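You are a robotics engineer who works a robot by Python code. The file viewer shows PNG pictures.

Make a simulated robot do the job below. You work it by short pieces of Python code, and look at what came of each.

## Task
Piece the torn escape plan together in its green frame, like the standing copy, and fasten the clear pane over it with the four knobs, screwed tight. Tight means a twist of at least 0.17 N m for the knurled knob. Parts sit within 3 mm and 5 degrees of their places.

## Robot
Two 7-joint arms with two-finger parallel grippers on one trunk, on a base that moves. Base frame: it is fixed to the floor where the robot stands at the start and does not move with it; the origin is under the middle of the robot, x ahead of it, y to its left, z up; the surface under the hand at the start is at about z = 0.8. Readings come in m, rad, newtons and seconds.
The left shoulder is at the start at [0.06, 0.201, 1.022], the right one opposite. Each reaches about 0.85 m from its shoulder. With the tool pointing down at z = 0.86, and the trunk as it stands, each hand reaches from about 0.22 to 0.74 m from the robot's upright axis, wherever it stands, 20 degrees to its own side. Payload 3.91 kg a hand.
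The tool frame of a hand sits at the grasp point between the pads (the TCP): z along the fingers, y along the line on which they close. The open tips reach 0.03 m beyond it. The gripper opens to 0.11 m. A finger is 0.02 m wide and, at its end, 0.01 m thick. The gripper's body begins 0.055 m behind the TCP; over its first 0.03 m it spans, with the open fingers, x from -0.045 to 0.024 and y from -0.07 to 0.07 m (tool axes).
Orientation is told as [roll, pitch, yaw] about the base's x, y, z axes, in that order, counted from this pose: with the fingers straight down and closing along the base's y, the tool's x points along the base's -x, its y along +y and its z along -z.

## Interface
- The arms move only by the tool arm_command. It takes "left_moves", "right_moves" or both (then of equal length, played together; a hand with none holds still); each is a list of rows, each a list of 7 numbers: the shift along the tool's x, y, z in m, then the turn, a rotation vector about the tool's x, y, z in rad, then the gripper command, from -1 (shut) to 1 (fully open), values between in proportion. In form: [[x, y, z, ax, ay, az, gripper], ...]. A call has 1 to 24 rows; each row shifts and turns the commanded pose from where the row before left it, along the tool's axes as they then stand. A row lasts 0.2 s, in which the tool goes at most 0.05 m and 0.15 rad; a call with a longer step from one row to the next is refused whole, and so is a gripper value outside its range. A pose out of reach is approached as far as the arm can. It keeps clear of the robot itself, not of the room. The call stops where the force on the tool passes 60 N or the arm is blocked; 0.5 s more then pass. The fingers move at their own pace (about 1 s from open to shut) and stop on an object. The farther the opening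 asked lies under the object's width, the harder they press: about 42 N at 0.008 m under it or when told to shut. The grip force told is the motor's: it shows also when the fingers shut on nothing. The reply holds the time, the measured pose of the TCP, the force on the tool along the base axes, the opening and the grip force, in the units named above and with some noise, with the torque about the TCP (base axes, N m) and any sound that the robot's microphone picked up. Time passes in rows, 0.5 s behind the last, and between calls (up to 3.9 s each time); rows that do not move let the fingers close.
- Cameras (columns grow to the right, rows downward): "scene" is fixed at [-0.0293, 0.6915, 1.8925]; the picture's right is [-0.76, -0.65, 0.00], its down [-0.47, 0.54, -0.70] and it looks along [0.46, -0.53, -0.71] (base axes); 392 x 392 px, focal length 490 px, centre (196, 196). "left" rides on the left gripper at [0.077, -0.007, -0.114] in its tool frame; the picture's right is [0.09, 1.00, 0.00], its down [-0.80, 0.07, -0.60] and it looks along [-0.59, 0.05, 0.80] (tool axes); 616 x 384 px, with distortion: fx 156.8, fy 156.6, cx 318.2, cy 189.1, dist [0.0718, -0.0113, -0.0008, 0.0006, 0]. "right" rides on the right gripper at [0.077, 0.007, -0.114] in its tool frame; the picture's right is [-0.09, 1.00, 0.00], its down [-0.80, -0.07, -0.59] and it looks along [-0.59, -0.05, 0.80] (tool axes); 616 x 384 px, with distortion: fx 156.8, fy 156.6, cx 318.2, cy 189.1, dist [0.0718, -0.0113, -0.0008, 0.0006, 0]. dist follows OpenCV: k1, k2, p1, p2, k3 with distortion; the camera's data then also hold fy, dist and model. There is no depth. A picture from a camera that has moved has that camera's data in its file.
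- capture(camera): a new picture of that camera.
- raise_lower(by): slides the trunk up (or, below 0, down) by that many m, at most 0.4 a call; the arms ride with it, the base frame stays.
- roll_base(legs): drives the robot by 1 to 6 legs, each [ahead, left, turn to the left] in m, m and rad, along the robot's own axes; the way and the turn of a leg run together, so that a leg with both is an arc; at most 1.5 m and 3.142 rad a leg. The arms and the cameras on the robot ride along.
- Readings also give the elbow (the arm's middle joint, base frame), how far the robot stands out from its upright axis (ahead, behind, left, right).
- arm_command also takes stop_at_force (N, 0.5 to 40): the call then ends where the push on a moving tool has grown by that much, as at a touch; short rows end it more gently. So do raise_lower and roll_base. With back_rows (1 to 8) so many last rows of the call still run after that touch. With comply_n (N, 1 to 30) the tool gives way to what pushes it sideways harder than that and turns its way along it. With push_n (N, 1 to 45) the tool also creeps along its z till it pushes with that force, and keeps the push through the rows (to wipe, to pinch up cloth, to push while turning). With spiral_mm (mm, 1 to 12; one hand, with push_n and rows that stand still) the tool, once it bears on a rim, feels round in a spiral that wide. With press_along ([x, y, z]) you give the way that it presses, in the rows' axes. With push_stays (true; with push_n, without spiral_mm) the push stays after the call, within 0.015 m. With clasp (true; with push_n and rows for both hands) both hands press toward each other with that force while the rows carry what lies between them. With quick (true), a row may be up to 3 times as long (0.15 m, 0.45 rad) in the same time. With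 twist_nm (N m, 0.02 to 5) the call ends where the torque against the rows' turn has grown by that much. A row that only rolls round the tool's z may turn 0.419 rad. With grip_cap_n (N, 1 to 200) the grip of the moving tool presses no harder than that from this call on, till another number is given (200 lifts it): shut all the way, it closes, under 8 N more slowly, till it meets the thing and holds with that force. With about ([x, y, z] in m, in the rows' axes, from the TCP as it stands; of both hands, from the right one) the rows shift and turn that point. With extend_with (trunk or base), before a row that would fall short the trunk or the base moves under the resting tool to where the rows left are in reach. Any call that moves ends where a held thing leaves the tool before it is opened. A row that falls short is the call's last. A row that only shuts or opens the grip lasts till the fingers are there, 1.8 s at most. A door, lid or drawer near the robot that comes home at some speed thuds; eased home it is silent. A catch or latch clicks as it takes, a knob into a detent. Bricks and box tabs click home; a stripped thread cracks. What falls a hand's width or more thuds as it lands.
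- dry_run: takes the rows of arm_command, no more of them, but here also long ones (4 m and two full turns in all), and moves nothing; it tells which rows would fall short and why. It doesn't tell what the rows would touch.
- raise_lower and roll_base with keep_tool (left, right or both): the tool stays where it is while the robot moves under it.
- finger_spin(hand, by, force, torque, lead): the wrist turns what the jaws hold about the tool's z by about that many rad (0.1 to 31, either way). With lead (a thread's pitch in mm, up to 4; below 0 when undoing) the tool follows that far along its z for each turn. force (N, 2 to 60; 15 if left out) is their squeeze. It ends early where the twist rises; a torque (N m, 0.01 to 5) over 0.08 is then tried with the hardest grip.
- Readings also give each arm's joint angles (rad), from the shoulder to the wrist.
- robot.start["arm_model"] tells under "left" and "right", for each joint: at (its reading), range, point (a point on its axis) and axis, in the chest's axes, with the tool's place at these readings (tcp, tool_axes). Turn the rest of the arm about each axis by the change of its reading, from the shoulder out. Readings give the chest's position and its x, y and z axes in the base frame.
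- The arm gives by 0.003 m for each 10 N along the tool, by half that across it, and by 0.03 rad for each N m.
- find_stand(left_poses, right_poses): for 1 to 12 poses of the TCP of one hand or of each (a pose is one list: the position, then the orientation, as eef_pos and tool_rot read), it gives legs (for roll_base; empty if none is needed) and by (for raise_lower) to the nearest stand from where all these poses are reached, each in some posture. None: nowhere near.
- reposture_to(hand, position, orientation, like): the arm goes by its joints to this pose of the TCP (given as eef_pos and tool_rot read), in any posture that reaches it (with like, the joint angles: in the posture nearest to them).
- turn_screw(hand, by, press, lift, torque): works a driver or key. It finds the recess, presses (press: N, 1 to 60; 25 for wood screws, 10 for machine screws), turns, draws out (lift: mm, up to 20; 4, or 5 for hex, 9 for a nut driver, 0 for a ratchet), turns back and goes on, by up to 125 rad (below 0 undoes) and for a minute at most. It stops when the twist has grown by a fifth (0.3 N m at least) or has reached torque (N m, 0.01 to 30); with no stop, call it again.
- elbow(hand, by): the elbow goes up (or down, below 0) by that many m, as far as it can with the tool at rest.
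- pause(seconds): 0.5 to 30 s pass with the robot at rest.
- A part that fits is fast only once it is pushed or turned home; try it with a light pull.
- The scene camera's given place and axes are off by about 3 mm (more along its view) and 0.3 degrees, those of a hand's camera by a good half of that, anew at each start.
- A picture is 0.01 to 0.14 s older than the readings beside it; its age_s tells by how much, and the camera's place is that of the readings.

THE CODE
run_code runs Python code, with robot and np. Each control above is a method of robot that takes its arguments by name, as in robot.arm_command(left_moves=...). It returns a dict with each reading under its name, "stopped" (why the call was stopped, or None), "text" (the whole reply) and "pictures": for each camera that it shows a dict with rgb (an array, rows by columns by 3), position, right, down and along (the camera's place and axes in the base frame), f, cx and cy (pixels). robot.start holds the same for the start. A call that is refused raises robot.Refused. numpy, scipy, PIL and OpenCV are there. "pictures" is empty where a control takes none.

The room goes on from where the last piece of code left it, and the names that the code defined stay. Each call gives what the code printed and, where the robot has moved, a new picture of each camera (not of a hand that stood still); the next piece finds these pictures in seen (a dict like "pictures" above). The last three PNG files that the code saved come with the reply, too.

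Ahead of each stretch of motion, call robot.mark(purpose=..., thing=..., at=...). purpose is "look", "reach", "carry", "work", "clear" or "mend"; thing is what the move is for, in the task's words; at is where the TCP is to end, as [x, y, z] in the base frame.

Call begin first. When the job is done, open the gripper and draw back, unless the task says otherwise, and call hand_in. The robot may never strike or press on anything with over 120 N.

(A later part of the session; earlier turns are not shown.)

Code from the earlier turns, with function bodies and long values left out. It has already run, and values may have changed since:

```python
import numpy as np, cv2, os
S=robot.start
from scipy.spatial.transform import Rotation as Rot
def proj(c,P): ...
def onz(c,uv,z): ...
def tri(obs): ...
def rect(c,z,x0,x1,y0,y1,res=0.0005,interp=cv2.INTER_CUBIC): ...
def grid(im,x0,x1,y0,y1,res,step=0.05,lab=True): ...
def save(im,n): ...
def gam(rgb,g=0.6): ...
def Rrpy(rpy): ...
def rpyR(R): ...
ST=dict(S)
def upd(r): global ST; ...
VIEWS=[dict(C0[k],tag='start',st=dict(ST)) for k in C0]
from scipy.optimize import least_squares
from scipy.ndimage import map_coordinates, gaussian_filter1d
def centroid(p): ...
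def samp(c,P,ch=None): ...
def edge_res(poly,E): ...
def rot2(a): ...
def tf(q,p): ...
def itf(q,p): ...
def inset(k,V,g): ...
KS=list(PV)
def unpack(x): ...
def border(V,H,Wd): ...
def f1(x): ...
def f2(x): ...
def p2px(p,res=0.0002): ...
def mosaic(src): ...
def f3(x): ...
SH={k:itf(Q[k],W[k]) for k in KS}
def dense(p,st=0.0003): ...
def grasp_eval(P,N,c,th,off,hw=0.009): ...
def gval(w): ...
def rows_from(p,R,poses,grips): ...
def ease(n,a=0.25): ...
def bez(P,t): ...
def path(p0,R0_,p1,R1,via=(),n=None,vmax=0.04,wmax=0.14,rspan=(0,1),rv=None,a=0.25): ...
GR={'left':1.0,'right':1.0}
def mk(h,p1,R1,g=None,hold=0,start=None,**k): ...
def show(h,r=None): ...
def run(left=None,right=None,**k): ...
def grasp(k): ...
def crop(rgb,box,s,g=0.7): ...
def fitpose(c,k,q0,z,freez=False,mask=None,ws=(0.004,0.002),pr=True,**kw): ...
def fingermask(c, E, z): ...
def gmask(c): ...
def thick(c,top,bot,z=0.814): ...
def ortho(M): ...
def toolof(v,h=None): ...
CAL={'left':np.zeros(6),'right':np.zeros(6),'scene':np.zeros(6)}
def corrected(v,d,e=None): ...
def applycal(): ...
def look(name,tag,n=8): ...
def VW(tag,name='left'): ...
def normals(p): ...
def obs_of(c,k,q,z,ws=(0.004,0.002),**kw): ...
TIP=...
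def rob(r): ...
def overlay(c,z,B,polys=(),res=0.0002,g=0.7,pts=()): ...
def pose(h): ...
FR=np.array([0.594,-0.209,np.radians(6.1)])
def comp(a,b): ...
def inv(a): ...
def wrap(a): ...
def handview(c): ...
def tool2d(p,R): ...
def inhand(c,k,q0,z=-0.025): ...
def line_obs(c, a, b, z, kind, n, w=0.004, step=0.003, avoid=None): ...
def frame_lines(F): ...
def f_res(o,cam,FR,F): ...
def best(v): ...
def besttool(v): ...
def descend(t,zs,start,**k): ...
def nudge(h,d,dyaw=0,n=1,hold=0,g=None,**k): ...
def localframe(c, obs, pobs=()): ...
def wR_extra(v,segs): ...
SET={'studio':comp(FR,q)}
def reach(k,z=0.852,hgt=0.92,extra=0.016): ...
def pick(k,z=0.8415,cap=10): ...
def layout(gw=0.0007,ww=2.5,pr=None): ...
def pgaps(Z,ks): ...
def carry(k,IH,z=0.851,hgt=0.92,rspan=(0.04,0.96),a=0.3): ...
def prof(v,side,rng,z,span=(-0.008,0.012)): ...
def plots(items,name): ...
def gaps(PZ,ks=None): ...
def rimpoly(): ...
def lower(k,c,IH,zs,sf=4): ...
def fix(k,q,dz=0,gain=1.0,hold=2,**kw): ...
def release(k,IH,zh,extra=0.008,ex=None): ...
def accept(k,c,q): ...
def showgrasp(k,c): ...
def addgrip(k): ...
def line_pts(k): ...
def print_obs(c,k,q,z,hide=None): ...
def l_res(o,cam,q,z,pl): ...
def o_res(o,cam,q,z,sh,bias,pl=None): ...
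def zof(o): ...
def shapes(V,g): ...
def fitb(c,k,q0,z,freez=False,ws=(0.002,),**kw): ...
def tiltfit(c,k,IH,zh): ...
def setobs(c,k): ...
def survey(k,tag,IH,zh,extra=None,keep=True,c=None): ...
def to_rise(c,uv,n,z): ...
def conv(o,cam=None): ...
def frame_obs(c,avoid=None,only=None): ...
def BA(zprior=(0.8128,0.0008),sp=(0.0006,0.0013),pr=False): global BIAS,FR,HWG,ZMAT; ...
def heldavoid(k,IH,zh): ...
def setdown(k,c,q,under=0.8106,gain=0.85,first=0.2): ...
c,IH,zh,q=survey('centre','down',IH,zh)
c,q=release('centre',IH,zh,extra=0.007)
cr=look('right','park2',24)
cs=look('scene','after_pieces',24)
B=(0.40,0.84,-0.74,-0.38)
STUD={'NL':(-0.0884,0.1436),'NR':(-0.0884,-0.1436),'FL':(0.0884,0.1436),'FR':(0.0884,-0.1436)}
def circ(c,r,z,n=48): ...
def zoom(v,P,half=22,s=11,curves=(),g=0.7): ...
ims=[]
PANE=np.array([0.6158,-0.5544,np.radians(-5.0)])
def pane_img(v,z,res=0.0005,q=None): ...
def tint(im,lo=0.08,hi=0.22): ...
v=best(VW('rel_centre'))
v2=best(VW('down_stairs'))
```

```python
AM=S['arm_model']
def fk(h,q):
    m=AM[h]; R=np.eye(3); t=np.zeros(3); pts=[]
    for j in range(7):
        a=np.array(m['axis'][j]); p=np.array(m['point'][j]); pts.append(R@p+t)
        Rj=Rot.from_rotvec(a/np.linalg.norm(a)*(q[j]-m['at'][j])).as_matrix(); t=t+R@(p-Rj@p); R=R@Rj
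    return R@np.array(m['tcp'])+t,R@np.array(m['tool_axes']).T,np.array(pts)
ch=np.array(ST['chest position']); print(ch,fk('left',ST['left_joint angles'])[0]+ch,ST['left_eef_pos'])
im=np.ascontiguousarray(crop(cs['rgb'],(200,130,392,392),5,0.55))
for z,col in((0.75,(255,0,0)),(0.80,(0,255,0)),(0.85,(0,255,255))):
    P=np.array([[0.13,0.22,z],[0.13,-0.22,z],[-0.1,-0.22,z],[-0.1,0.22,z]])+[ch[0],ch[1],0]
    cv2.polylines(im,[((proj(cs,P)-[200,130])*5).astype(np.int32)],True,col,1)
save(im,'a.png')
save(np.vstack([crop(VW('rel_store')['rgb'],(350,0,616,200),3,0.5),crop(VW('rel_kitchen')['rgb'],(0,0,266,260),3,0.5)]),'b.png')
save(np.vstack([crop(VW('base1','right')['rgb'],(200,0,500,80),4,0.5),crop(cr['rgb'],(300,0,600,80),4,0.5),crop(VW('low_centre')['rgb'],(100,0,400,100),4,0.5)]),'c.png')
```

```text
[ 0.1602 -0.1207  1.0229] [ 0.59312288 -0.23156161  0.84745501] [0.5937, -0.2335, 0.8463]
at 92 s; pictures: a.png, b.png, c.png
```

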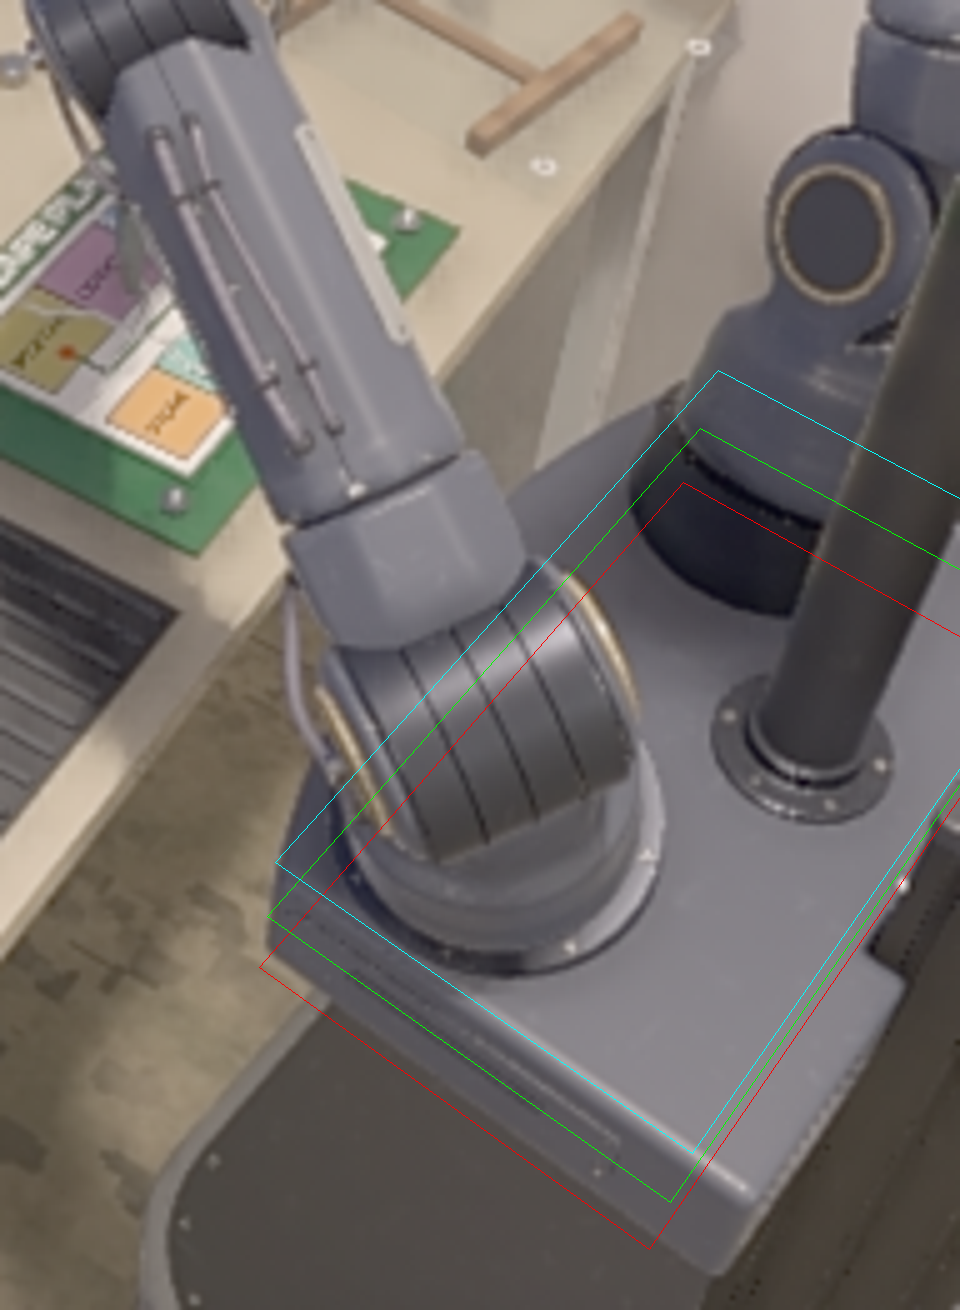

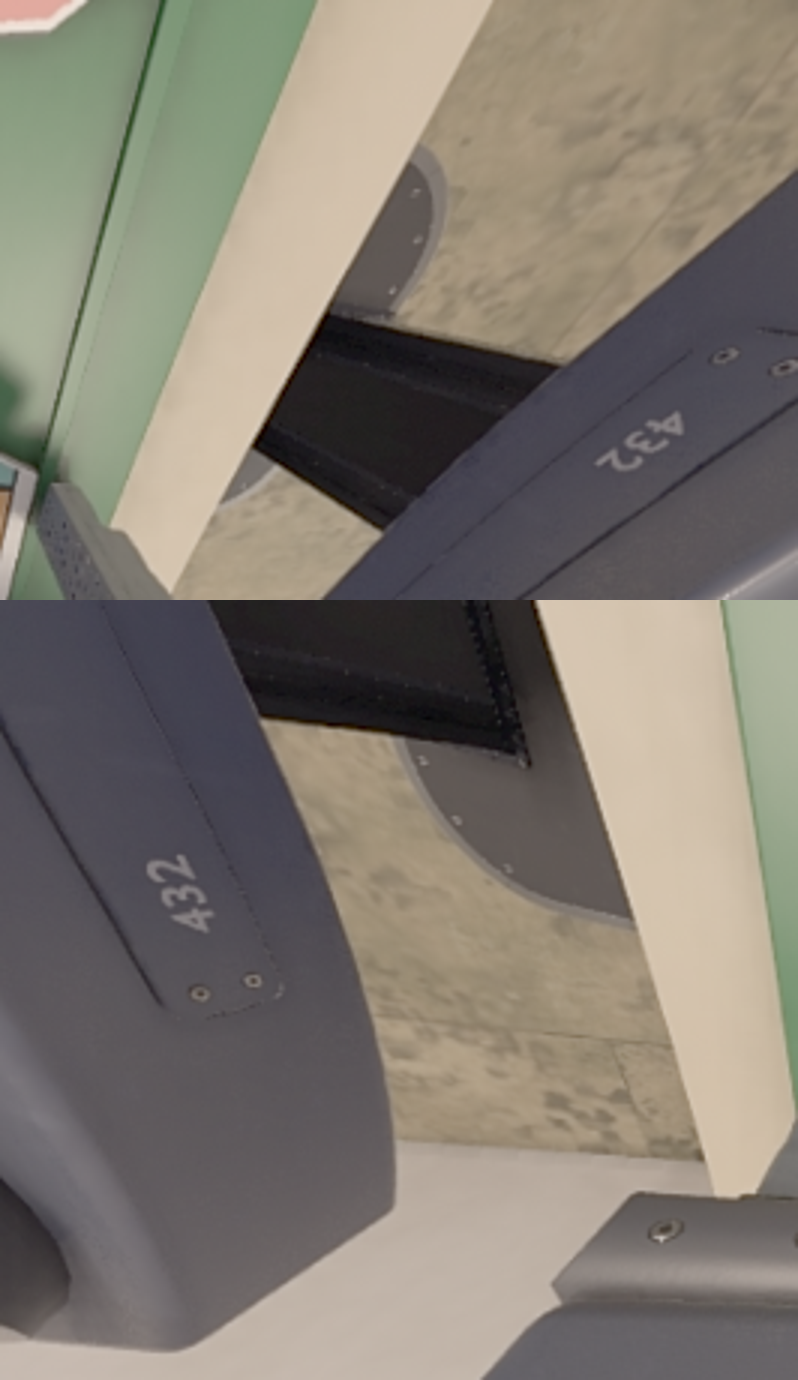

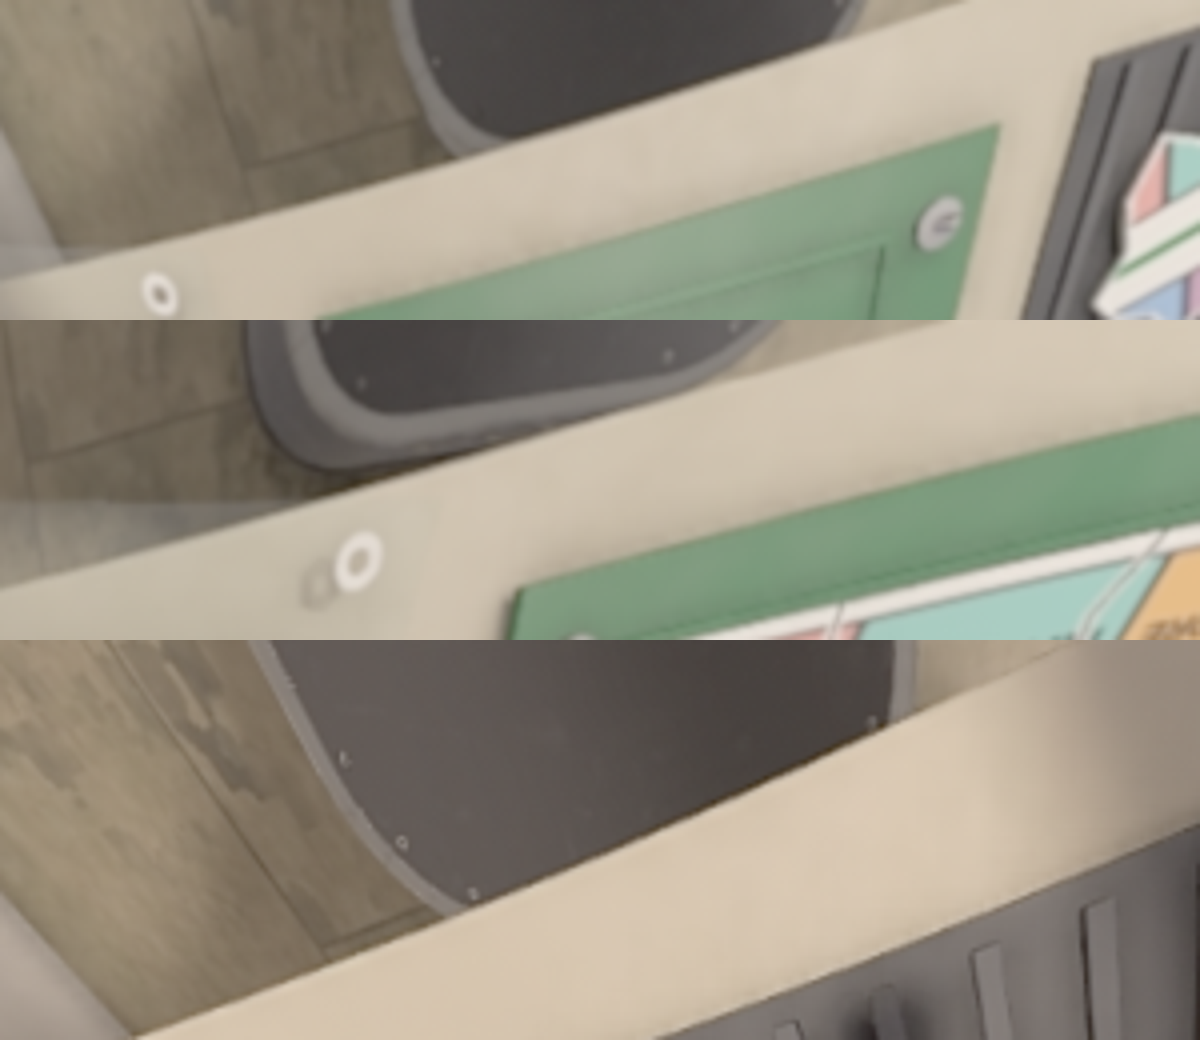

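```python
v=best(VW('rel_kitchen'))
for uv in((87,38),(110,95),(131,200),(75,5)): print((onz(v,uv,0.76)-ch).round(3),(onz(v,uv,0.78)-ch).round(3))
TH=np.radians(9); OV=0.0065; FLEN=0.0328
def handposes(q,zu,out=0.0):
    res={}
    for h,s in(('left',1),('right',-1)):
        R=Rrpy([0,-s*TH,q[2]-np.pi/2]); cpt=np.r_[tf(q,np.array([0,s*(0.114+out)])),zu]
        res[h]=(cpt-R@np.array([-s*0.01,0,FLEN-OV]),R)
    return res
GOAL=np.r_[FR[:2],FR[2]+np.pi/2]
BASE0=np.array([0.1602,-0.1195,-0.0059]); BASE1=np.array([0.19,-0.42,np.radians(22)])
def emu(pR,B1=None):
    T=comp(BASE0,inv(BASE1 if B1 is None else B1)); return np.r_[tf(T,pR[0][:2]),pR[0][2]],Rot.from_rotvec([0,0,T[2]]).as_matrix()@pR[1]
seq=[handposes(PANE,0.95,0.012),handposes(PANE,0.816,0.012),handposes(PANE,0.87)]+[handposes(PANE+(GOAL-PANE)*t,0.87) for t in np.linspace(0.1,1,10)]+[handposes(GOAL,0.814),handposes(GOAL,0.82,0.015),handposes(GOAL,0.90,0.015)]
rw={h:rows_from(*pose(h),[emu(s_[h]) for s_ in seq],[0.6]*len(seq)) for h in('left','right')}
d=robot.dry_run(left_moves=rw['left'],right_moves=rw['right']); print(d)
def ik(h,pR,q0,B,zc=1.022):
    Rb=Rot.from_rotvec([0,0,B[2]]).as_matrix(); p=Rb.T@(pR[0]-[B[0],B[1],zc]); R=Rb.T@pR[1]; rg=np.array(AM[h]['range'])
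    def f(q):
        a,b,_=fk(h,q); return np.r_[(a-p)*100,Rot.from_matrix(b@R.T).as_rotvec()*20,0.2*(q-q0)]
    s=least_squares(f,np.clip(q0,rg[:,0]+1e-3,rg[:,1]-1e-3),bounds=(rg[:,0],rg[:,1])); return s.x,np.abs(s.fun[:6]).max(),fk(h,s.x)[2]@Rb.T+[B[0],B[1],zc]
for h in('left','right'):
    q0=np.array(ST[h+'_joint angles'])
    for i,s_ in enumerate(seq):
        q0,e,pts=ik(h,s_[h],q0,BASE1)
        if i in(1,5,8,10,13): print(h,i,q0.round(2),round(e,3),'elbow',pts[3].round(2),'wrist',pts[5].round(2))
```

```text
[ 0.16  -0.043 -0.263] [ 0.18  -0.04  -0.243]
[ 0.155 -0.087 -0.263] [ 0.176 -0.08  -0.243]
[ 0.109 -0.241 -0.263] [ 0.134 -0.218 -0.243]
[ 0.163 -0.023 -0.263] [ 0.183 -0.022 -0.243]
{'stopped': None, 'text': 'every row is in reach', 'every row is in reach': '', 'pictures': {}}
left 1 [-0.37  1.18  0.57  1.42 -0.8   1.   -0.79] 0.001 elbow [ 0.46 -0.16  1.18] wrist [ 0.63 -0.38  1.04]
left 5 [-0.28  0.78  0.49  1.85 -0.7   0.83 -0.3 ] 0.001 elbow [ 0.37 -0.11  1.27] wrist [ 0.54 -0.31  1.1 ]
left 8 [-0.3   0.54  0.32  2.14 -0.68  0.65  0.17] 0.001 elbow [ 0.3  -0.1   1.31] wrist [ 0.47 -0.26  1.1 ]
left 10 [-0.36  0.45  0.2   2.24 -0.69  0.6   0.5 ] 0.001 elbow [ 0.28 -0.11  1.33] wrist [ 0.44 -0.24  1.1 ]
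left 13 [-0.5   0.59 -0.09  2.3  -0.89  0.38  0.99] 0.003 elbow [ 0.32 -0.14  1.32] wrist [ 0.43 -0.22  1.04]
right 1 [ 0.65  0.26 -0.17  2.13 -0.09  0.56  1.29] 0.002 elbow [ 0.44 -0.71  1.31] wrist [ 0.6  -0.73  1.04]
right 5 [ 0.35  0.33  0.03  1.95 -0.27  0.84  1.37] 0.0 elbow [ 0.47 -0.68  1.31] wrist [ 0.68 -0.59  1.1 ]
right 8 [ 0.1   0.64  0.17  1.62 -0.37  1.02  1.26] 0.001 elbow [ 0.55 -0.61  1.27] wrist [ 0.73 -0.44  1.1 ]
right 10 [-0.07  0.89  0.24  1.3  -0.44  1.2   1.1 ] 0.001 elbow [ 0.58 -0.54  1.23] wrist [ 0.75 -0.31  1.1 ]
right 13 [-0.23  1.25  0.28  0.88 -0.51  1.32  0.86] 0.0 elbow [ 0.6  -0.44  1.15] wrist [ 0.75 -0.19  1.04]
at 92 s; pictures: scene
```

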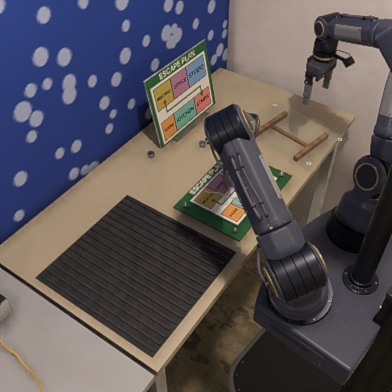

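```python
pre=handposes(PANE,0.93,0.012); e={h:emu(pre[h]) for h in pre}
p,R=pose('left'); g0=GR['left']
rr=mk('right',*e['right'],g=gval(0.09),wmax=0.148); lr=mk('left',*e['left'],g=gval(0.09),via=[[p[0],p[1],0.94]],n=len(rr),rspan=(0.1,1))
lr[0][6]=lr[1][6]=g0
print(len(lr),robot.dry_run(left_moves=lr,right_moves=rr)['text'])
robot.mark(purpose='reach',thing='clear pane',at=[float(a) for a in handposes(PANE,0.816)['left'][0]])
run(lr,rr)
c=look('left','plan_done',16); look('right','pre_base2',16)
save(gam(rect(c,0.8125,0.46,0.74,-0.40,-0.01,0.00028),0.75),'a.png')
```

```text
18 every row is in reach
left t 96.5 pos [0.5656, -0.2817, 0.9535] rot [0.0, -0.148, -2.045] F [-0.4, 0.4, -0.6] T [0.02, 0.02, 0.01] w 0.0899 gf 0.1 q [-0.401, 1.019, 0.677, 1.342, -0.695, 1.241, -0.82] stopped None
right t 96.5 pos [0.4387, -0.53, 0.9543] rot [0.0, 0.157, -2.048] F [0.3, -0.9, 0.0] T [0.02, 0.0, 0.0] w 0.0897 gf 0.1 q [0.36, -0.042, -0.328, 2.039, -0.161, 0.956, 1.421] stopped None
at 97 s; pictures: scene, right, left, a.png
```

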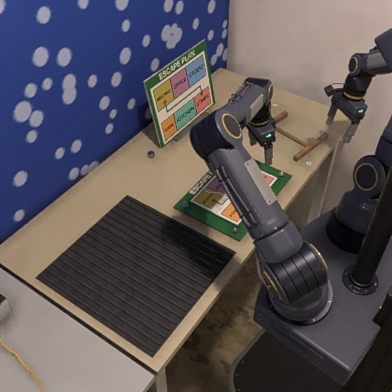

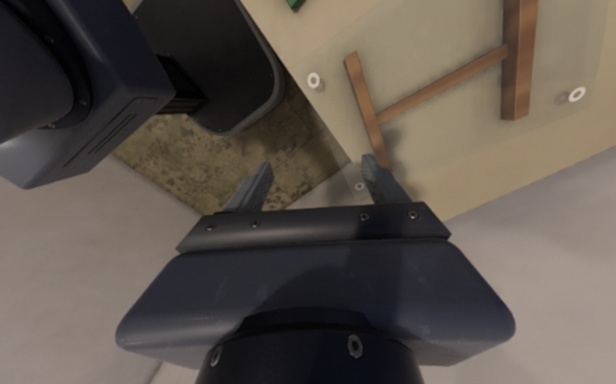

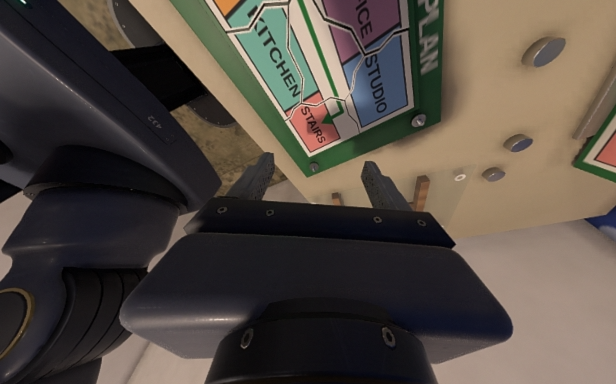

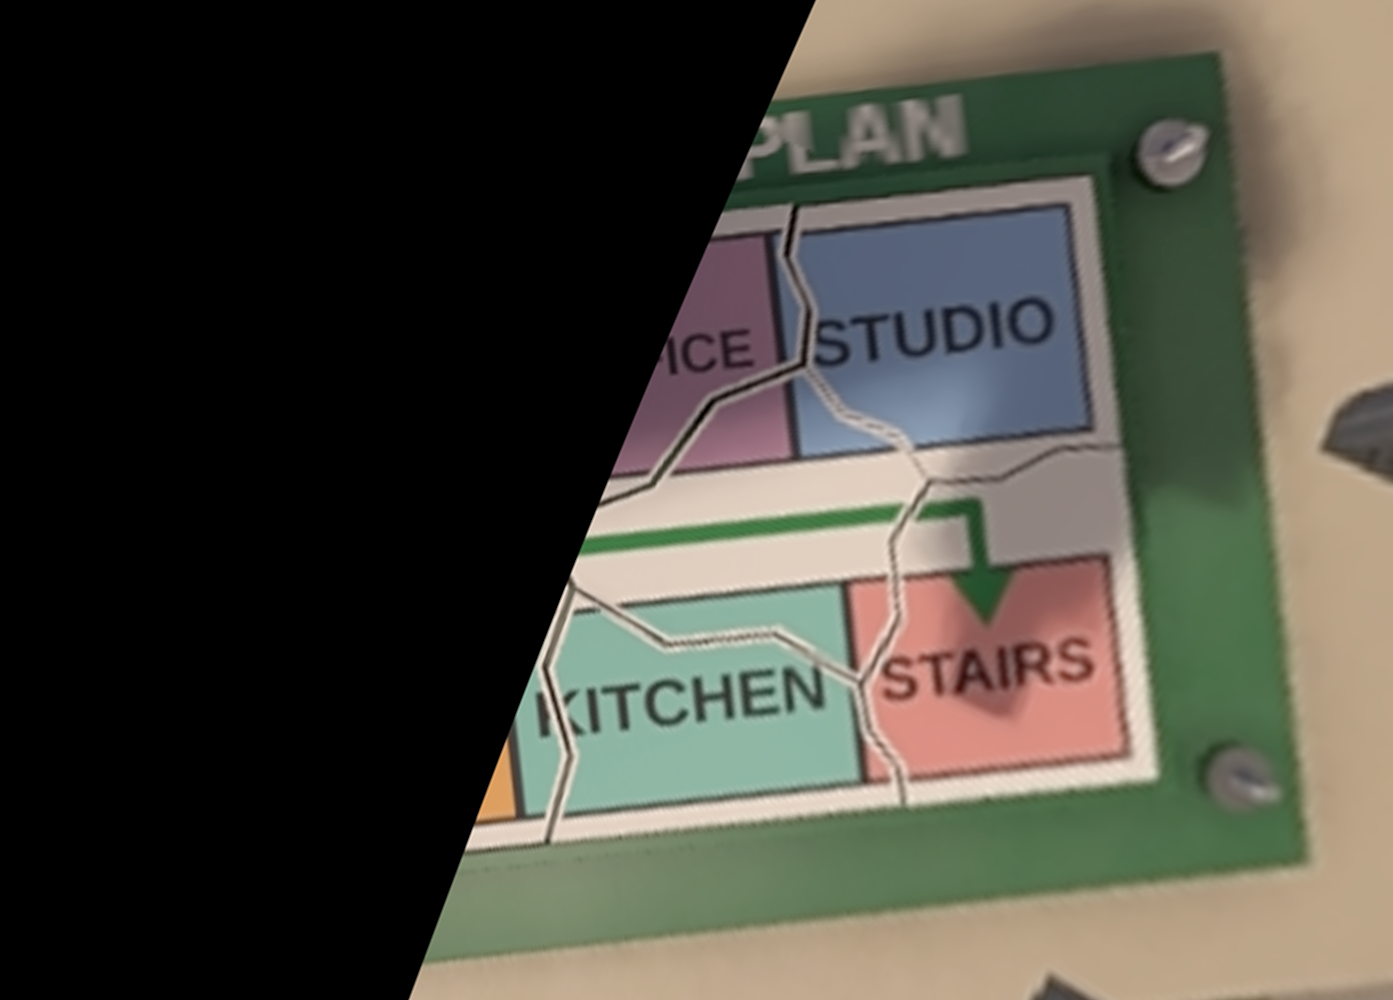

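```python
def basepose(): return np.r_[ST['chest position'][:2],np.arctan2(ST['chest axes'][0][1],ST['chest axes'][0][0])]
def leg(B0,B1):
    d=comp(inv(B0),B1); t=d[2]
    Vm=np.array([[np.sin(t)/t,-(1-np.cos(t))/t],[(1-np.cos(t))/t,np.sin(t)/t]]); return [*map(float,np.linalg.solve(Vm,d[:2])),float(t)]
print(basepose(),leg(BASE0,BASE1))
r=upd(robot.roll_base(legs=[leg(BASE0,BASE1)])); print(r['text']); print(basepose()); print({h:pre[h][0].round(4) for h in pre})
cl=look('left','over_pane',16); cr=look('right','over_pane',16)
```

```text
[ 0.1599     -0.1201     -0.00589993] [-0.02737155484032561, -0.30265983424362547, 0.3898724354387525]
clock: 98.9
left_eef_pos: [0.6275, -0.4206, 0.9529]
left_tool_rot: [0.0, -0.149, -1.657]
left_contact_force: [-0.7, -0.5, 0.3]
left_wrist_torque: [0.01, 0.0, -0.02]
left_grip_width: 0.0899
left_gripper_force: 0.0
left_joint angles: [-0.401, 1.019, 0.675, 1.342, -0.695, 1.239, -0.819]
left_elbow: [0.4293, -0.1559, 1.2289]
right_eef_pos: [0.6059, -0.6975, 0.9526]
right_tool_rot: [0.0, 0.156, -1.662]
right_contact_force: [0.3, -0.7, -0.1]
right_wrist_torque: [-0.02, 0.01, -0.02]
right_grip_width: 0.0897
right_gripper_force: 0.0
right_joint angles: [0.36, -0.04, -0.328, 2.039, -0.161, 0.956, 1.421]
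right_elbow: [0.348, -0.6962, 1.3377]
trunk travel left (down, up): [-0.466, 0.124]
robot x, y, heading: [0.1903, -0.4207, 0.379]
stands out: [0.476, 0.287, 0.292, 0.494]
chest position: [0.1909, -0.4242, 1.0207]
chest axes: [[0.928, 0.3725, -0.0015], [-0.3725, 0.928, 0.0013], [0.0019, -0.0007, 1.0]]
[ 0.1909     -0.4242      0.38171343]
{'left': array([ 0.628 , -0.4149,  0.9544]), 'right': array([ 0.6036, -0.6939,  0.9544])}
at 99 s; pictures: scene, right, left
```

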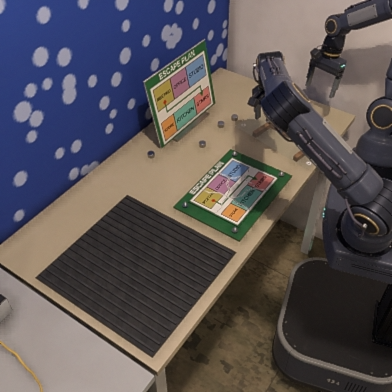

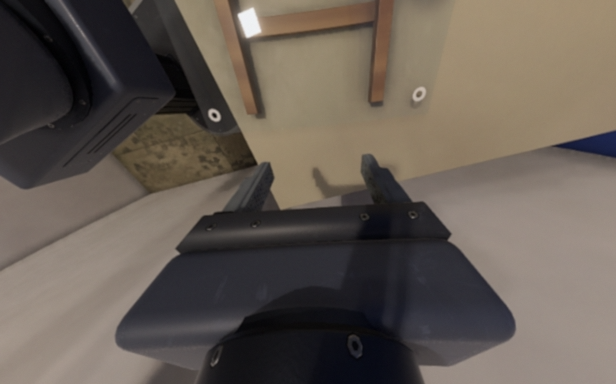

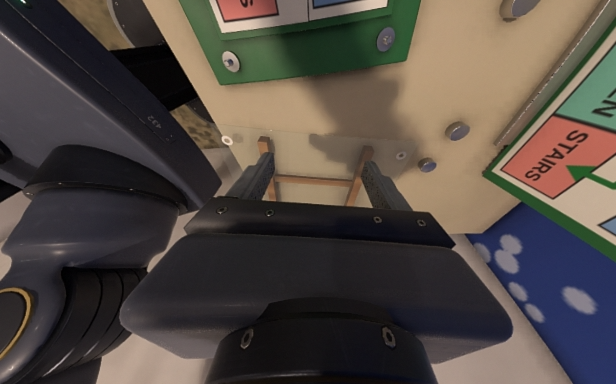

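```python
from scipy.ndimage import gaussian_filter
def patch(v,p,z,h,res=0.0002):
    n=int(round(h/res)); a=np.arange(-n,n+1)*res; X,Y=np.meshgrid(p[0]+a,p[1]+a,indexing='ij'); uv=proj(v,np.dstack([X,Y,X*0+z])).astype(np.float32)
    return cv2.remap(np.asarray(v['rgb'],np.float32),uv[...,0],uv[...,1],cv2.INTER_CUBIC,borderMode=cv2.BORDER_REPLICATE),a
def visible(v,p,z,r):
    C=circ(p,r,z,12)
    if v['name']=='scene': return True
    return fingermask(v,np.c_[np.zeros(12),C[:,:2]],z).all()
def find_ring(v,p,z,search=0.006):
    if not visible(v,p,z,0.009): return None
    im,a=patch(v,p,z,0.011+search); g=im.mean(2); b=np.arange(-55,56)*0.0002; r=np.hypot(*np.meshgrid(b,b))
    T=gaussian_filter(((r>0.004)&(r<0.008)).astype(np.float32),4); M=cv2.matchTemplate(g,T,cv2.TM_CCOEFF_NORMED); i,j=np.unravel_index(M.argmax(),M.shape)
    if M.max()<0.6 or min(i,j)==0 or max(i,j)==M.shape[0]-1: return None
    P=np.r_[p[0]+a[i+55],p[1]+a[j+55],z]; return proj(v,P),P,M.max()
def find_disc(v,p,z,r0=0.009):
    if not visible(v,p,z,r0+0.001): return None
    p=np.array(p[:2],float)
    for w in(0.0035,0.002):
        ts=r0+np.arange(-w,w,0.0001); pts=[]; away=p-v['position'][:2]; sl=np.linalg.norm(away)/(v['position'][2]-z); away/=np.linalg.norm(away)
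        for a in np.linspace(0,2*np.pi,48,endpoint=False):
            n=np.array([np.cos(a),np.sin(a)])
            if sl>0.35 and n@away>0.8: continue
            P=np.c_[p+ts[:,None]*n,np.full(len(ts),z)]; s_=samp(v,P,2)
            if np.isnan(s_).any(): continue
            g=-np.gradient(gaussian_filter1d(s_,2)); j=g.argmax()
            if 2<j<len(ts)-3 and s_[:j].max()-s_[j:].min()>15: pts.append(P[j,:2])
        if len(pts)<25: return None
        pts=np.array(pts); s=least_squares(lambda x:(np.linalg.norm(pts-x[:2],axis=1)-x[2])*1000,np.r_[p,r0],loss='cauchy',f_scale=0.2,x_scale=0.001); p=s.x[:2]
    if abs(s.x[2]-r0)>0.0008 or np.median(abs(s.fun))>0.25: return None
    return proj(v,np.r_[p,z]),np.r_[p,z],s.x[2]
HOLE={'NL':(-1,1),'NR':(-1,-1),'FL':(1,1),'FR':(1,-1)}; HS=np.array([0.1436,0.0884]); ZC=0.8132; ZP=0.8195
PO_=[]
for v in VIEWS:
    if v['name']=='scene' or v['tag'] in('hover_studio','park') and v['name']=='right': continue
    vb=best(v)
    for n,sg in HOLE.items():
        f_=find_ring(vb,tf(PANE,HS*sg),ZP)
        if f_: PO_.append((v,'h'+n,f_[0]))
        f_=find_disc(vb,tf(FR,np.array(STUD[n])),ZC)
        if f_: PO_.append((v,'s'+n,f_[0]))
print(len(PO_))
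for nm in sorted({o[1] for o in PO_}):
    ob=[(best(v),uv) for v,n,uv in PO_ if n==nm and v['name']=='left' and 'e' in v]
    if len(ob)>1:
        P,e=tri(ob); print(nm,len(ob),P.round(4),(itf(FR,P[:2])*1000).round(1) if nm[0]=='s' else '',np.abs(e).max())
save(np.hstack([crop(cr['rgb'],(225,140,295,200),10,0.55),crop(cr['rgb'],(345,135,415,195),10,0.55)]),'a.png')
p,R=toolof(cr)
for sg in(-1,1): print([proj(cr,p+R@np.array([sx,sg*0.0449,0.0312])).round(1) for sx in(0.01,-0.01)])
```

```text
66
hFL 7 [ 0.7646 -0.4759  0.8212]  0.2
hFR 2 [ 0.7524 -0.6565  0.82  ]  0.0
hNL 3 [ 0.4806 -0.4523  0.8207]  0.0
sFL 11 [ 0.6661 -0.0545  0.8134] [ 88.2 142.6] 0.7
sFR 9 [ 0.697  -0.3385  0.8135] [  88. -143.] 0.1
sNL 4 [ 0.4915 -0.0735  0.8136] [-87.5 142.8] 0.3
sNR 9 [ 0.5226 -0.3571  0.8138] [ -87.4 -142.5] 0.4
[array([273.2, 160.4]), array([278. , 177.2])]
[array([363.4, 152.9]), array([361.7, 170.8])]
at 99 s; pictures: a.png
```

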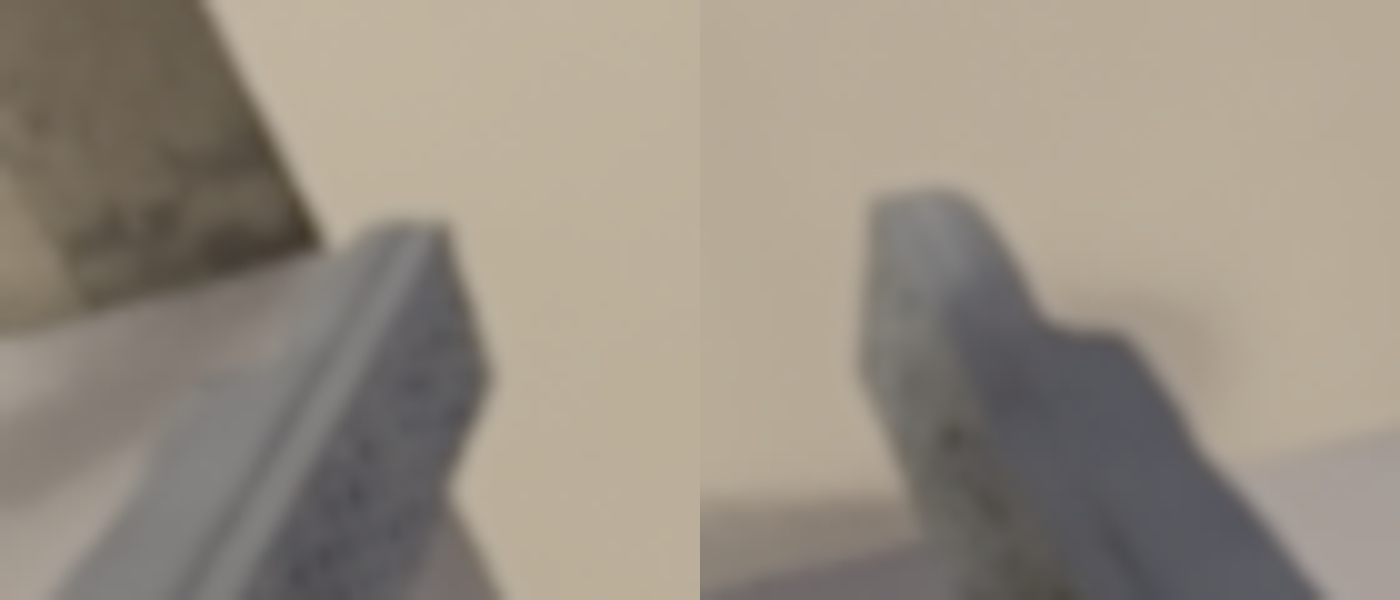

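```python
TIP['right']=([(0.01,-0.0449,0.0312),(-0.01,-0.0449,0.0312),(0.01,0.0449,0.0312),(-0.01,0.0449,0.0312)],[(269.5,161.2),(274.3,177.5),(361.1,153.8),(359.9,171.7)])
STUD={k:(np.sign(v[0])*0.0878+0.0003,np.sign(v[1])*0.1427) for k,v in STUD.items()}; HS=np.array([0.1427,0.0878]); ZC=0.8136
vs={id(o[0]):o[0] for o in PO_ if 'e' not in o[0]}; ix={i:10+6*n for n,i in enumerate(vs)}
def f(x):
    r=[x[:3]/0.0018,x[3:6]/0.003]
    for v,nm,uv in PO_:
        cam=corrected(v,x[:6] if v['name']=='right' else CAL['left'],x[ix[id(v)]:ix[id(v)]+6] if id(v) in ix else v['e'])
        P=np.r_[tf(x[6:9],HS*HOLE[nm[1:]]),x[9]] if nm[0]=='h' else np.r_[tf(FR,np.array(STUD[nm[1:]])),ZC]
        r.append(rob((proj(cam,P)-uv)/0.2))
    for i in ix.values(): r+=[x[i:i+3]/0.0007,x[i+3:i+6]/0.0014]
    p,R=toolof(cr); r.append((proj(corrected(cr,x[:6]),p+np.array(TIP['right'][0])@R.T)-TIP['right'][1]).ravel()/0.5)
    return np.concatenate(r)
s=least_squares(f,np.r_[np.zeros(6),PANE,0.8205,np.zeros(6*len(vs))],x_scale=0.001); x=s.x
print('cal right',(x[:6]*1000).round(2),'pane',x[6:8].round(4),np.degrees(x[8]).round(2),x[9].round(4),'rms',np.sqrt(np.mean(s.fun**2)))
CAL['right']=x[:6].copy(); applycal(); PANE=x[6:9].copy(); ZP=x[9]
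for i,v in vs.items(): v['e']=x[ix[i]:ix[i]+6].copy(); print(v['name'],v['tag'],(v['e']*1000).round(1),[o[1] for o in PO_ if o[0] is v])
def pprof(v,side,rng,z,span=(-0.008,0.012),q=None,ratio=True):
    v=best(v); ts=np.arange(*span,0.0001); T,S_=np.meshgrid(ts,np.arange(*rng,0.0004)); w=tf(PANE if q is None else q,np.stack((S_,side*(0.114+T)),-1)); P=np.dstack([w,T*0+z])
    return ts,np.nanmean(100*samp(v,P,0)/samp(v,P,1) if ratio else samp(v,P,0),0)
plots([('left edge, down_stairs',pprof(VW('down_stairs'),1,(-0.06,0.04),ZP,ratio=False)),('left edge, over_pane',pprof(cl,1,(-0.06,0.06),ZP)),('right edge over_pane',pprof(cr,-1,(-0.07,0.1),ZP)),('left edge park2',pprof(VW('park2','right'),1,(-0.13,0.0),ZP)),('right edge park2',pprof(VW('park2','right'),-1,(-0.1,0.0),ZP)),('left edge pre_base2',pprof(VW('pre_base2','right'),1,(-0.13,-0.03),ZP))],'a.png')
save(np.hstack([gam(pane_img(best(v),z_,0.0005),1)[:, :300] for v,z_ in((VW('down_stairs'),0.816),(VW('rel_centre'),0.816),(VW('park2','right'),0.816),(VW('pre_base2','right'),0.816))]),'b.png')
```

```text
cal right [ 2.44 -1.07  2.36  1.03  2.57 -1.62] pane [ 0.6153 -0.5518] -4.93 0.8209 rms 0.7647789376372279
right start [ 0.4  0.3  0.  -0.5  0.7 -0.7] ['hNL', 'sNL', 'hNR']
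right base1 [ 0.5 -0.1 -0.5  0.4  0.9  0.5] ['hNL', 'sNL', 'sNR', 'sFR']
right park2 [-0.1  0.2 -0.4  0.  -0.1  0.6] ['hNL', 'hNR', 'sNR']
left plan_done [ 0.3  0.4  0.5 -0.6 -0.3  0.6] ['sNR', 'hFL', 'sFR']
right pre_base2 [-0.6 -0.4  0.2  0.3 -0.9 -0.7] ['hNL', 'hFR']
left over_pane [ 0.3 -1.2 -0.6  1.2  0.7  0.3] ['hNL', 'sNR', 'hFL', 'sFR']
right over_pane [-0.4 -1.   0.6  0.6 -0.5  0.1] ['hNR', 'hFR']
at 99 s; pictures: a.png, b.png
```

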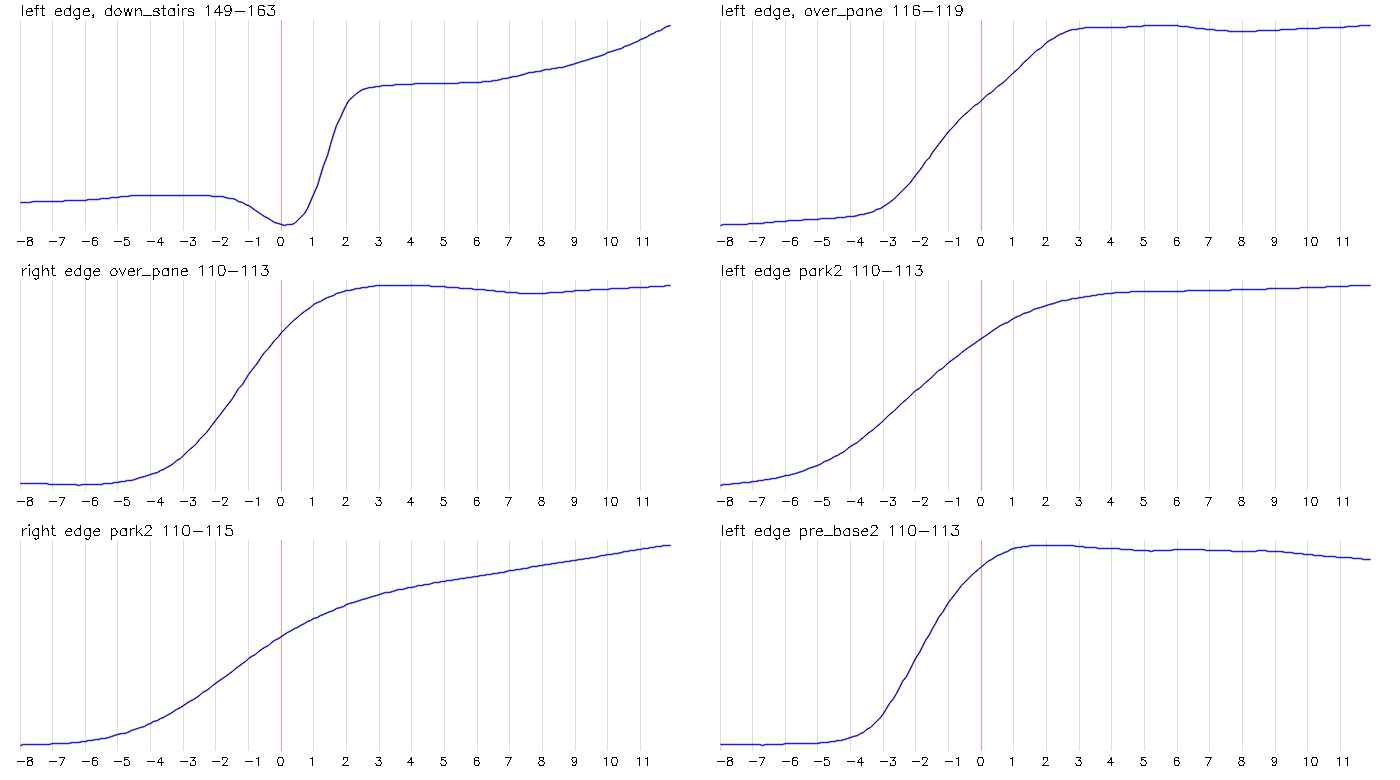

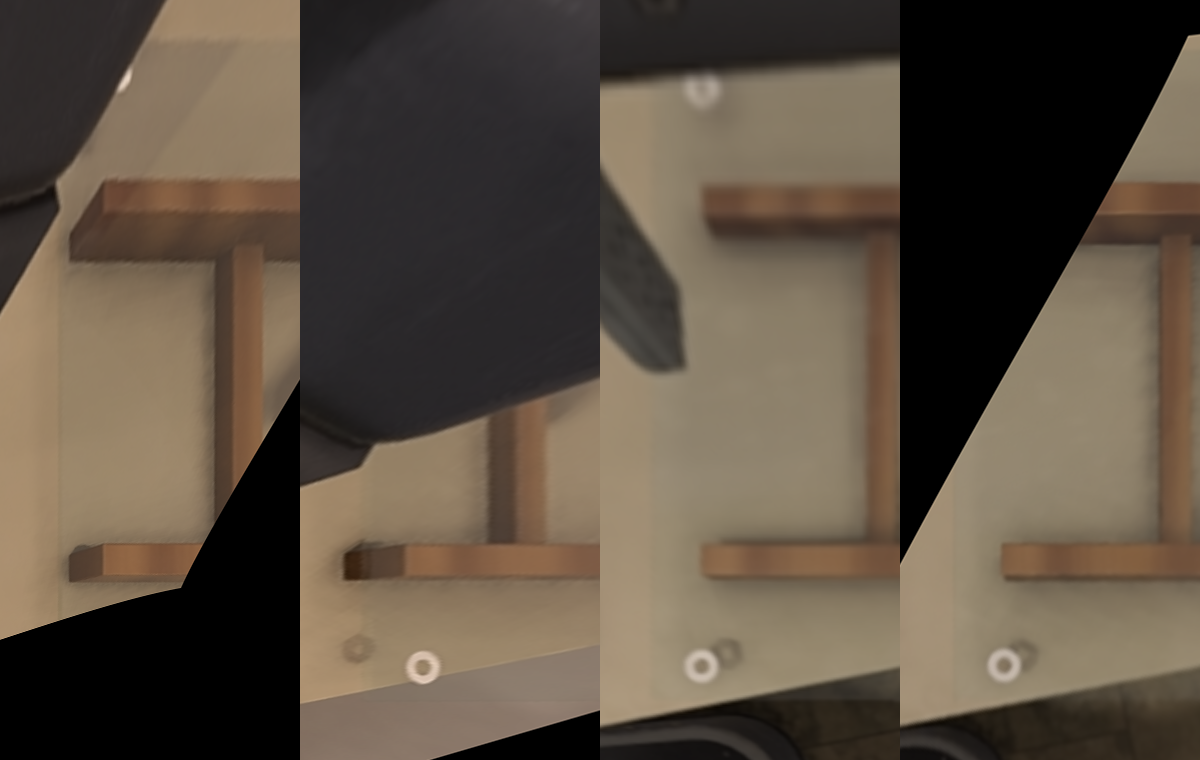

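```python
PW=0.1126
def handposes(q,zu,out=0.0):
    res={}
    for h,s in(('left',1),('right',-1)):
        R=Rrpy([0,-s*TH,q[2]-np.pi/2]); cpt=np.r_[tf(q,np.array([0,s*(PW+out)])),zu]
        res[h]=(cpt-R@np.array([-s*0.01,0,FLEN-OV]),R)
    return res
GOAL=np.r_[tf(FR,np.array([0.0003,0])),FR[2]+np.pi/2]
T_=handposes(PANE,0.8185,0.005); Tv=handposes(PANE,0.84,0.009)
rw={h:mk(h,*T_[h],n=8,hold=3,via=[Tv[h][0]],a=0.4) for h in T_}
robot.mark(purpose='reach',thing='clear pane',at=[float(a) for a in T_['left'][0]])
r=run(rw['left'],rw['right']); print(ST['left_mean force'],ST['right_mean force'])
def contacts(q):
    for h,s in(('left',1),('right',-1)):
        p,R=pose(h); P=np.array([p+R@np.array([-s*0.01,sy*0.048,FLEN-OV]) for sy in(1,-1)]); print(h,(np.c_[itf(q,P[:,:2]),P[:,2]]*1000).round(1).tolist(),rpyR(R).round(3))
contacts(PANE)
cl=look('left','at_pane',12); cr=look('right','at_pane',12)
for v in(cl,cr):
    for n,sg in HOLE.items():
        f_=find_ring(v,tf(PANE,HS*sg),ZP)
        if f_: print(v['name'],n,((itf(PANE,f_[1][:2])-HS*sg)*1000).round(1),round(f_[2],2))
```

```text
left t 101.2 pos [0.626, -0.4216, 0.8416] rot [-0.001, -0.153, -1.658] F [-0.2, 0.9, -0.3] T [0.02, -0.02, -0.01] w 0.0899 gf 0.0 q [-0.375, 1.169, 0.567, 1.436, -0.792, 0.993, -0.78] stopped None
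right t 101.2 pos [0.6029, -0.6818, 0.8426] rot [-0.001, 0.154, -1.66] F [-0.2, 0.3, 0.5] T [-0.02, 0.01, 0.0] w 0.0897 gf 0.0 q [0.442, 0.25, -0.349, 2.164, -0.033, 0.543, 1.283] stopped None
[-0.13, 0.15, -0.13] [0.07, 0.13, -0.08]
left [[48.2, 117.5, 817.1], [-47.8, 117.6, 817.2]] [-1.000e-03 -1.540e-01 -1.658e+00]
right [[47.5, -117.4, 818.1], [-48.5, -117.1, 818.2]] [-1.000e-03  1.550e-01 -1.659e+00]
left NL [1.6 0.1] 0.98
right NR [ 2.6 -2. ] 0.99
right FR [ 1.1 -1.3] 0.94
at 101 s; pictures: scene, right, left
```

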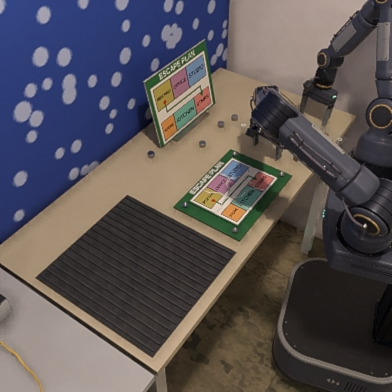

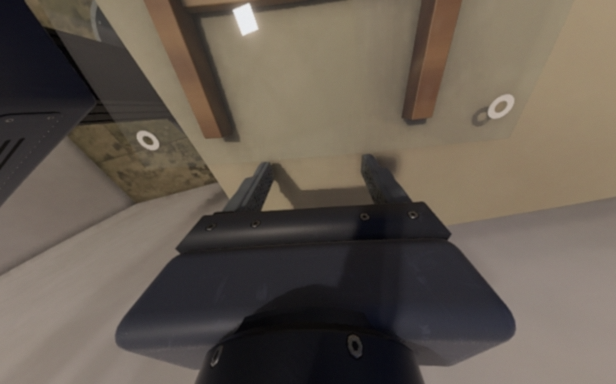

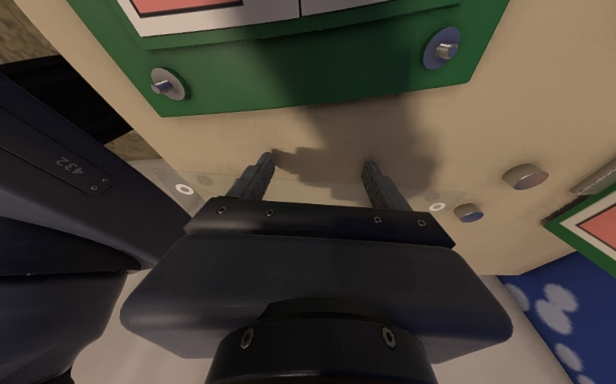

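```python
def about(q,z):
    p,R=pose('right'); return [float(a) for a in R.T@(np.r_[q[:2],z]-p)]
robot.mark(purpose='reach',thing='clear pane',at=[float(a) for a in handposes(PANE,0.8175)['left'][0]])
ey=np.r_[rot2(PANE[2])[:,1],0]; g=gval(0.09)
rw={h:[[*map(float,pose(h)[1].T@(-s*ey*0.002)),0,0,0,g]]*2 for h,s in(('left',1),('right',-1))}
run(rw['left'],rw['right'])
still=[[0,0,0,0,0,0,g]]*5
r=upd(robot.arm_command(left_moves=still,right_moves=still,clasp=True,push_n=12,about=about(PANE,0.819))); print(r['text']); contacts(PANE)
```

```text
left t 102.0 pos [0.6272, -0.4244, 0.843] rot [0.001, -0.153, -1.656] F [0.2, 0.5, 0.7] T [0.04, -0.01, -0.04] w 0.0899 gf 0.1 q [-0.384, 1.173, 0.569, 1.429, -0.791, 0.997, -0.775] stopped None
right t 102.0 pos [0.6035, -0.6785, 0.8423] rot [-0.001, 0.154, -1.66] F [-0.4, 0.2, -0.3] T [-0.01, -0.03, 0.03] w 0.0897 gf 0.2 q [0.428, 0.25, -0.351, 2.169, -0.038, 0.538, 1.3] stopped None
clock: 103.2
left_eef_pos: [0.6268, -0.4254, 0.8434]
left_tool_rot: [0.0, -0.139, -1.659]
left_contact_force: [0.5, 12.8, 3.3]
left_mean force: [-0.05, 9.88, 2.2]
left_wrist_torque: [0.22, 0.05, -0.18]
left_grip_width: 0.0903
left_gripper_force: 1.4
left_joint angles: [-0.396, 1.176, 0.564, 1.419, -0.792, 1.009, -0.773]
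left_elbow: [0.4616, -0.1709, 1.1854]
right_eef_pos: [0.604, -0.6771, 0.8429]
right_tool_rot: [0.0, 0.143, -1.66]
right_contact_force: [-1.4, -12.2, 2.9]
right_mean force: [-1.23, -9.46, 0.85]
right_wrist_torque: [-0.26, 0.07, -0.04]
right_grip_width: 0.0897
right_gripper_force: 0.1
right_joint angles: [0.412, 0.251, -0.356, 2.171, -0.054, 0.534, 1.323]
right_elbow: [0.4432, -0.6911, 1.3149]
left joints allow a turn about the tool's z of: [2.443, -4.887]
right joints allow a turn about the tool's z of: [2.793, -5.236]
trunk travel left (down, up): [-0.466, 0.124]
robot x, y, heading: [0.1902, -0.4205, 0.379]
stands out: [0.473, 0.287, 0.292, 0.473]
chest position: [0.1906, -0.4238, 1.0208]
chest axes: [[0.9281, 0.3724, -0.0014], [-0.3724, 0.9281, 0.001], [0.0017, -0.0004, 1.0]]
left [[48.1, 113.0, 819.0], [-47.9, 113.2, 819.0]] [-0.    -0.14  -1.659]
right [[48.1, -112.5, 819.0], [-47.9, -112.3, 819.0]] [ 0.     0.144 -1.659]
at 103 s; pictures: scene, right, left
```

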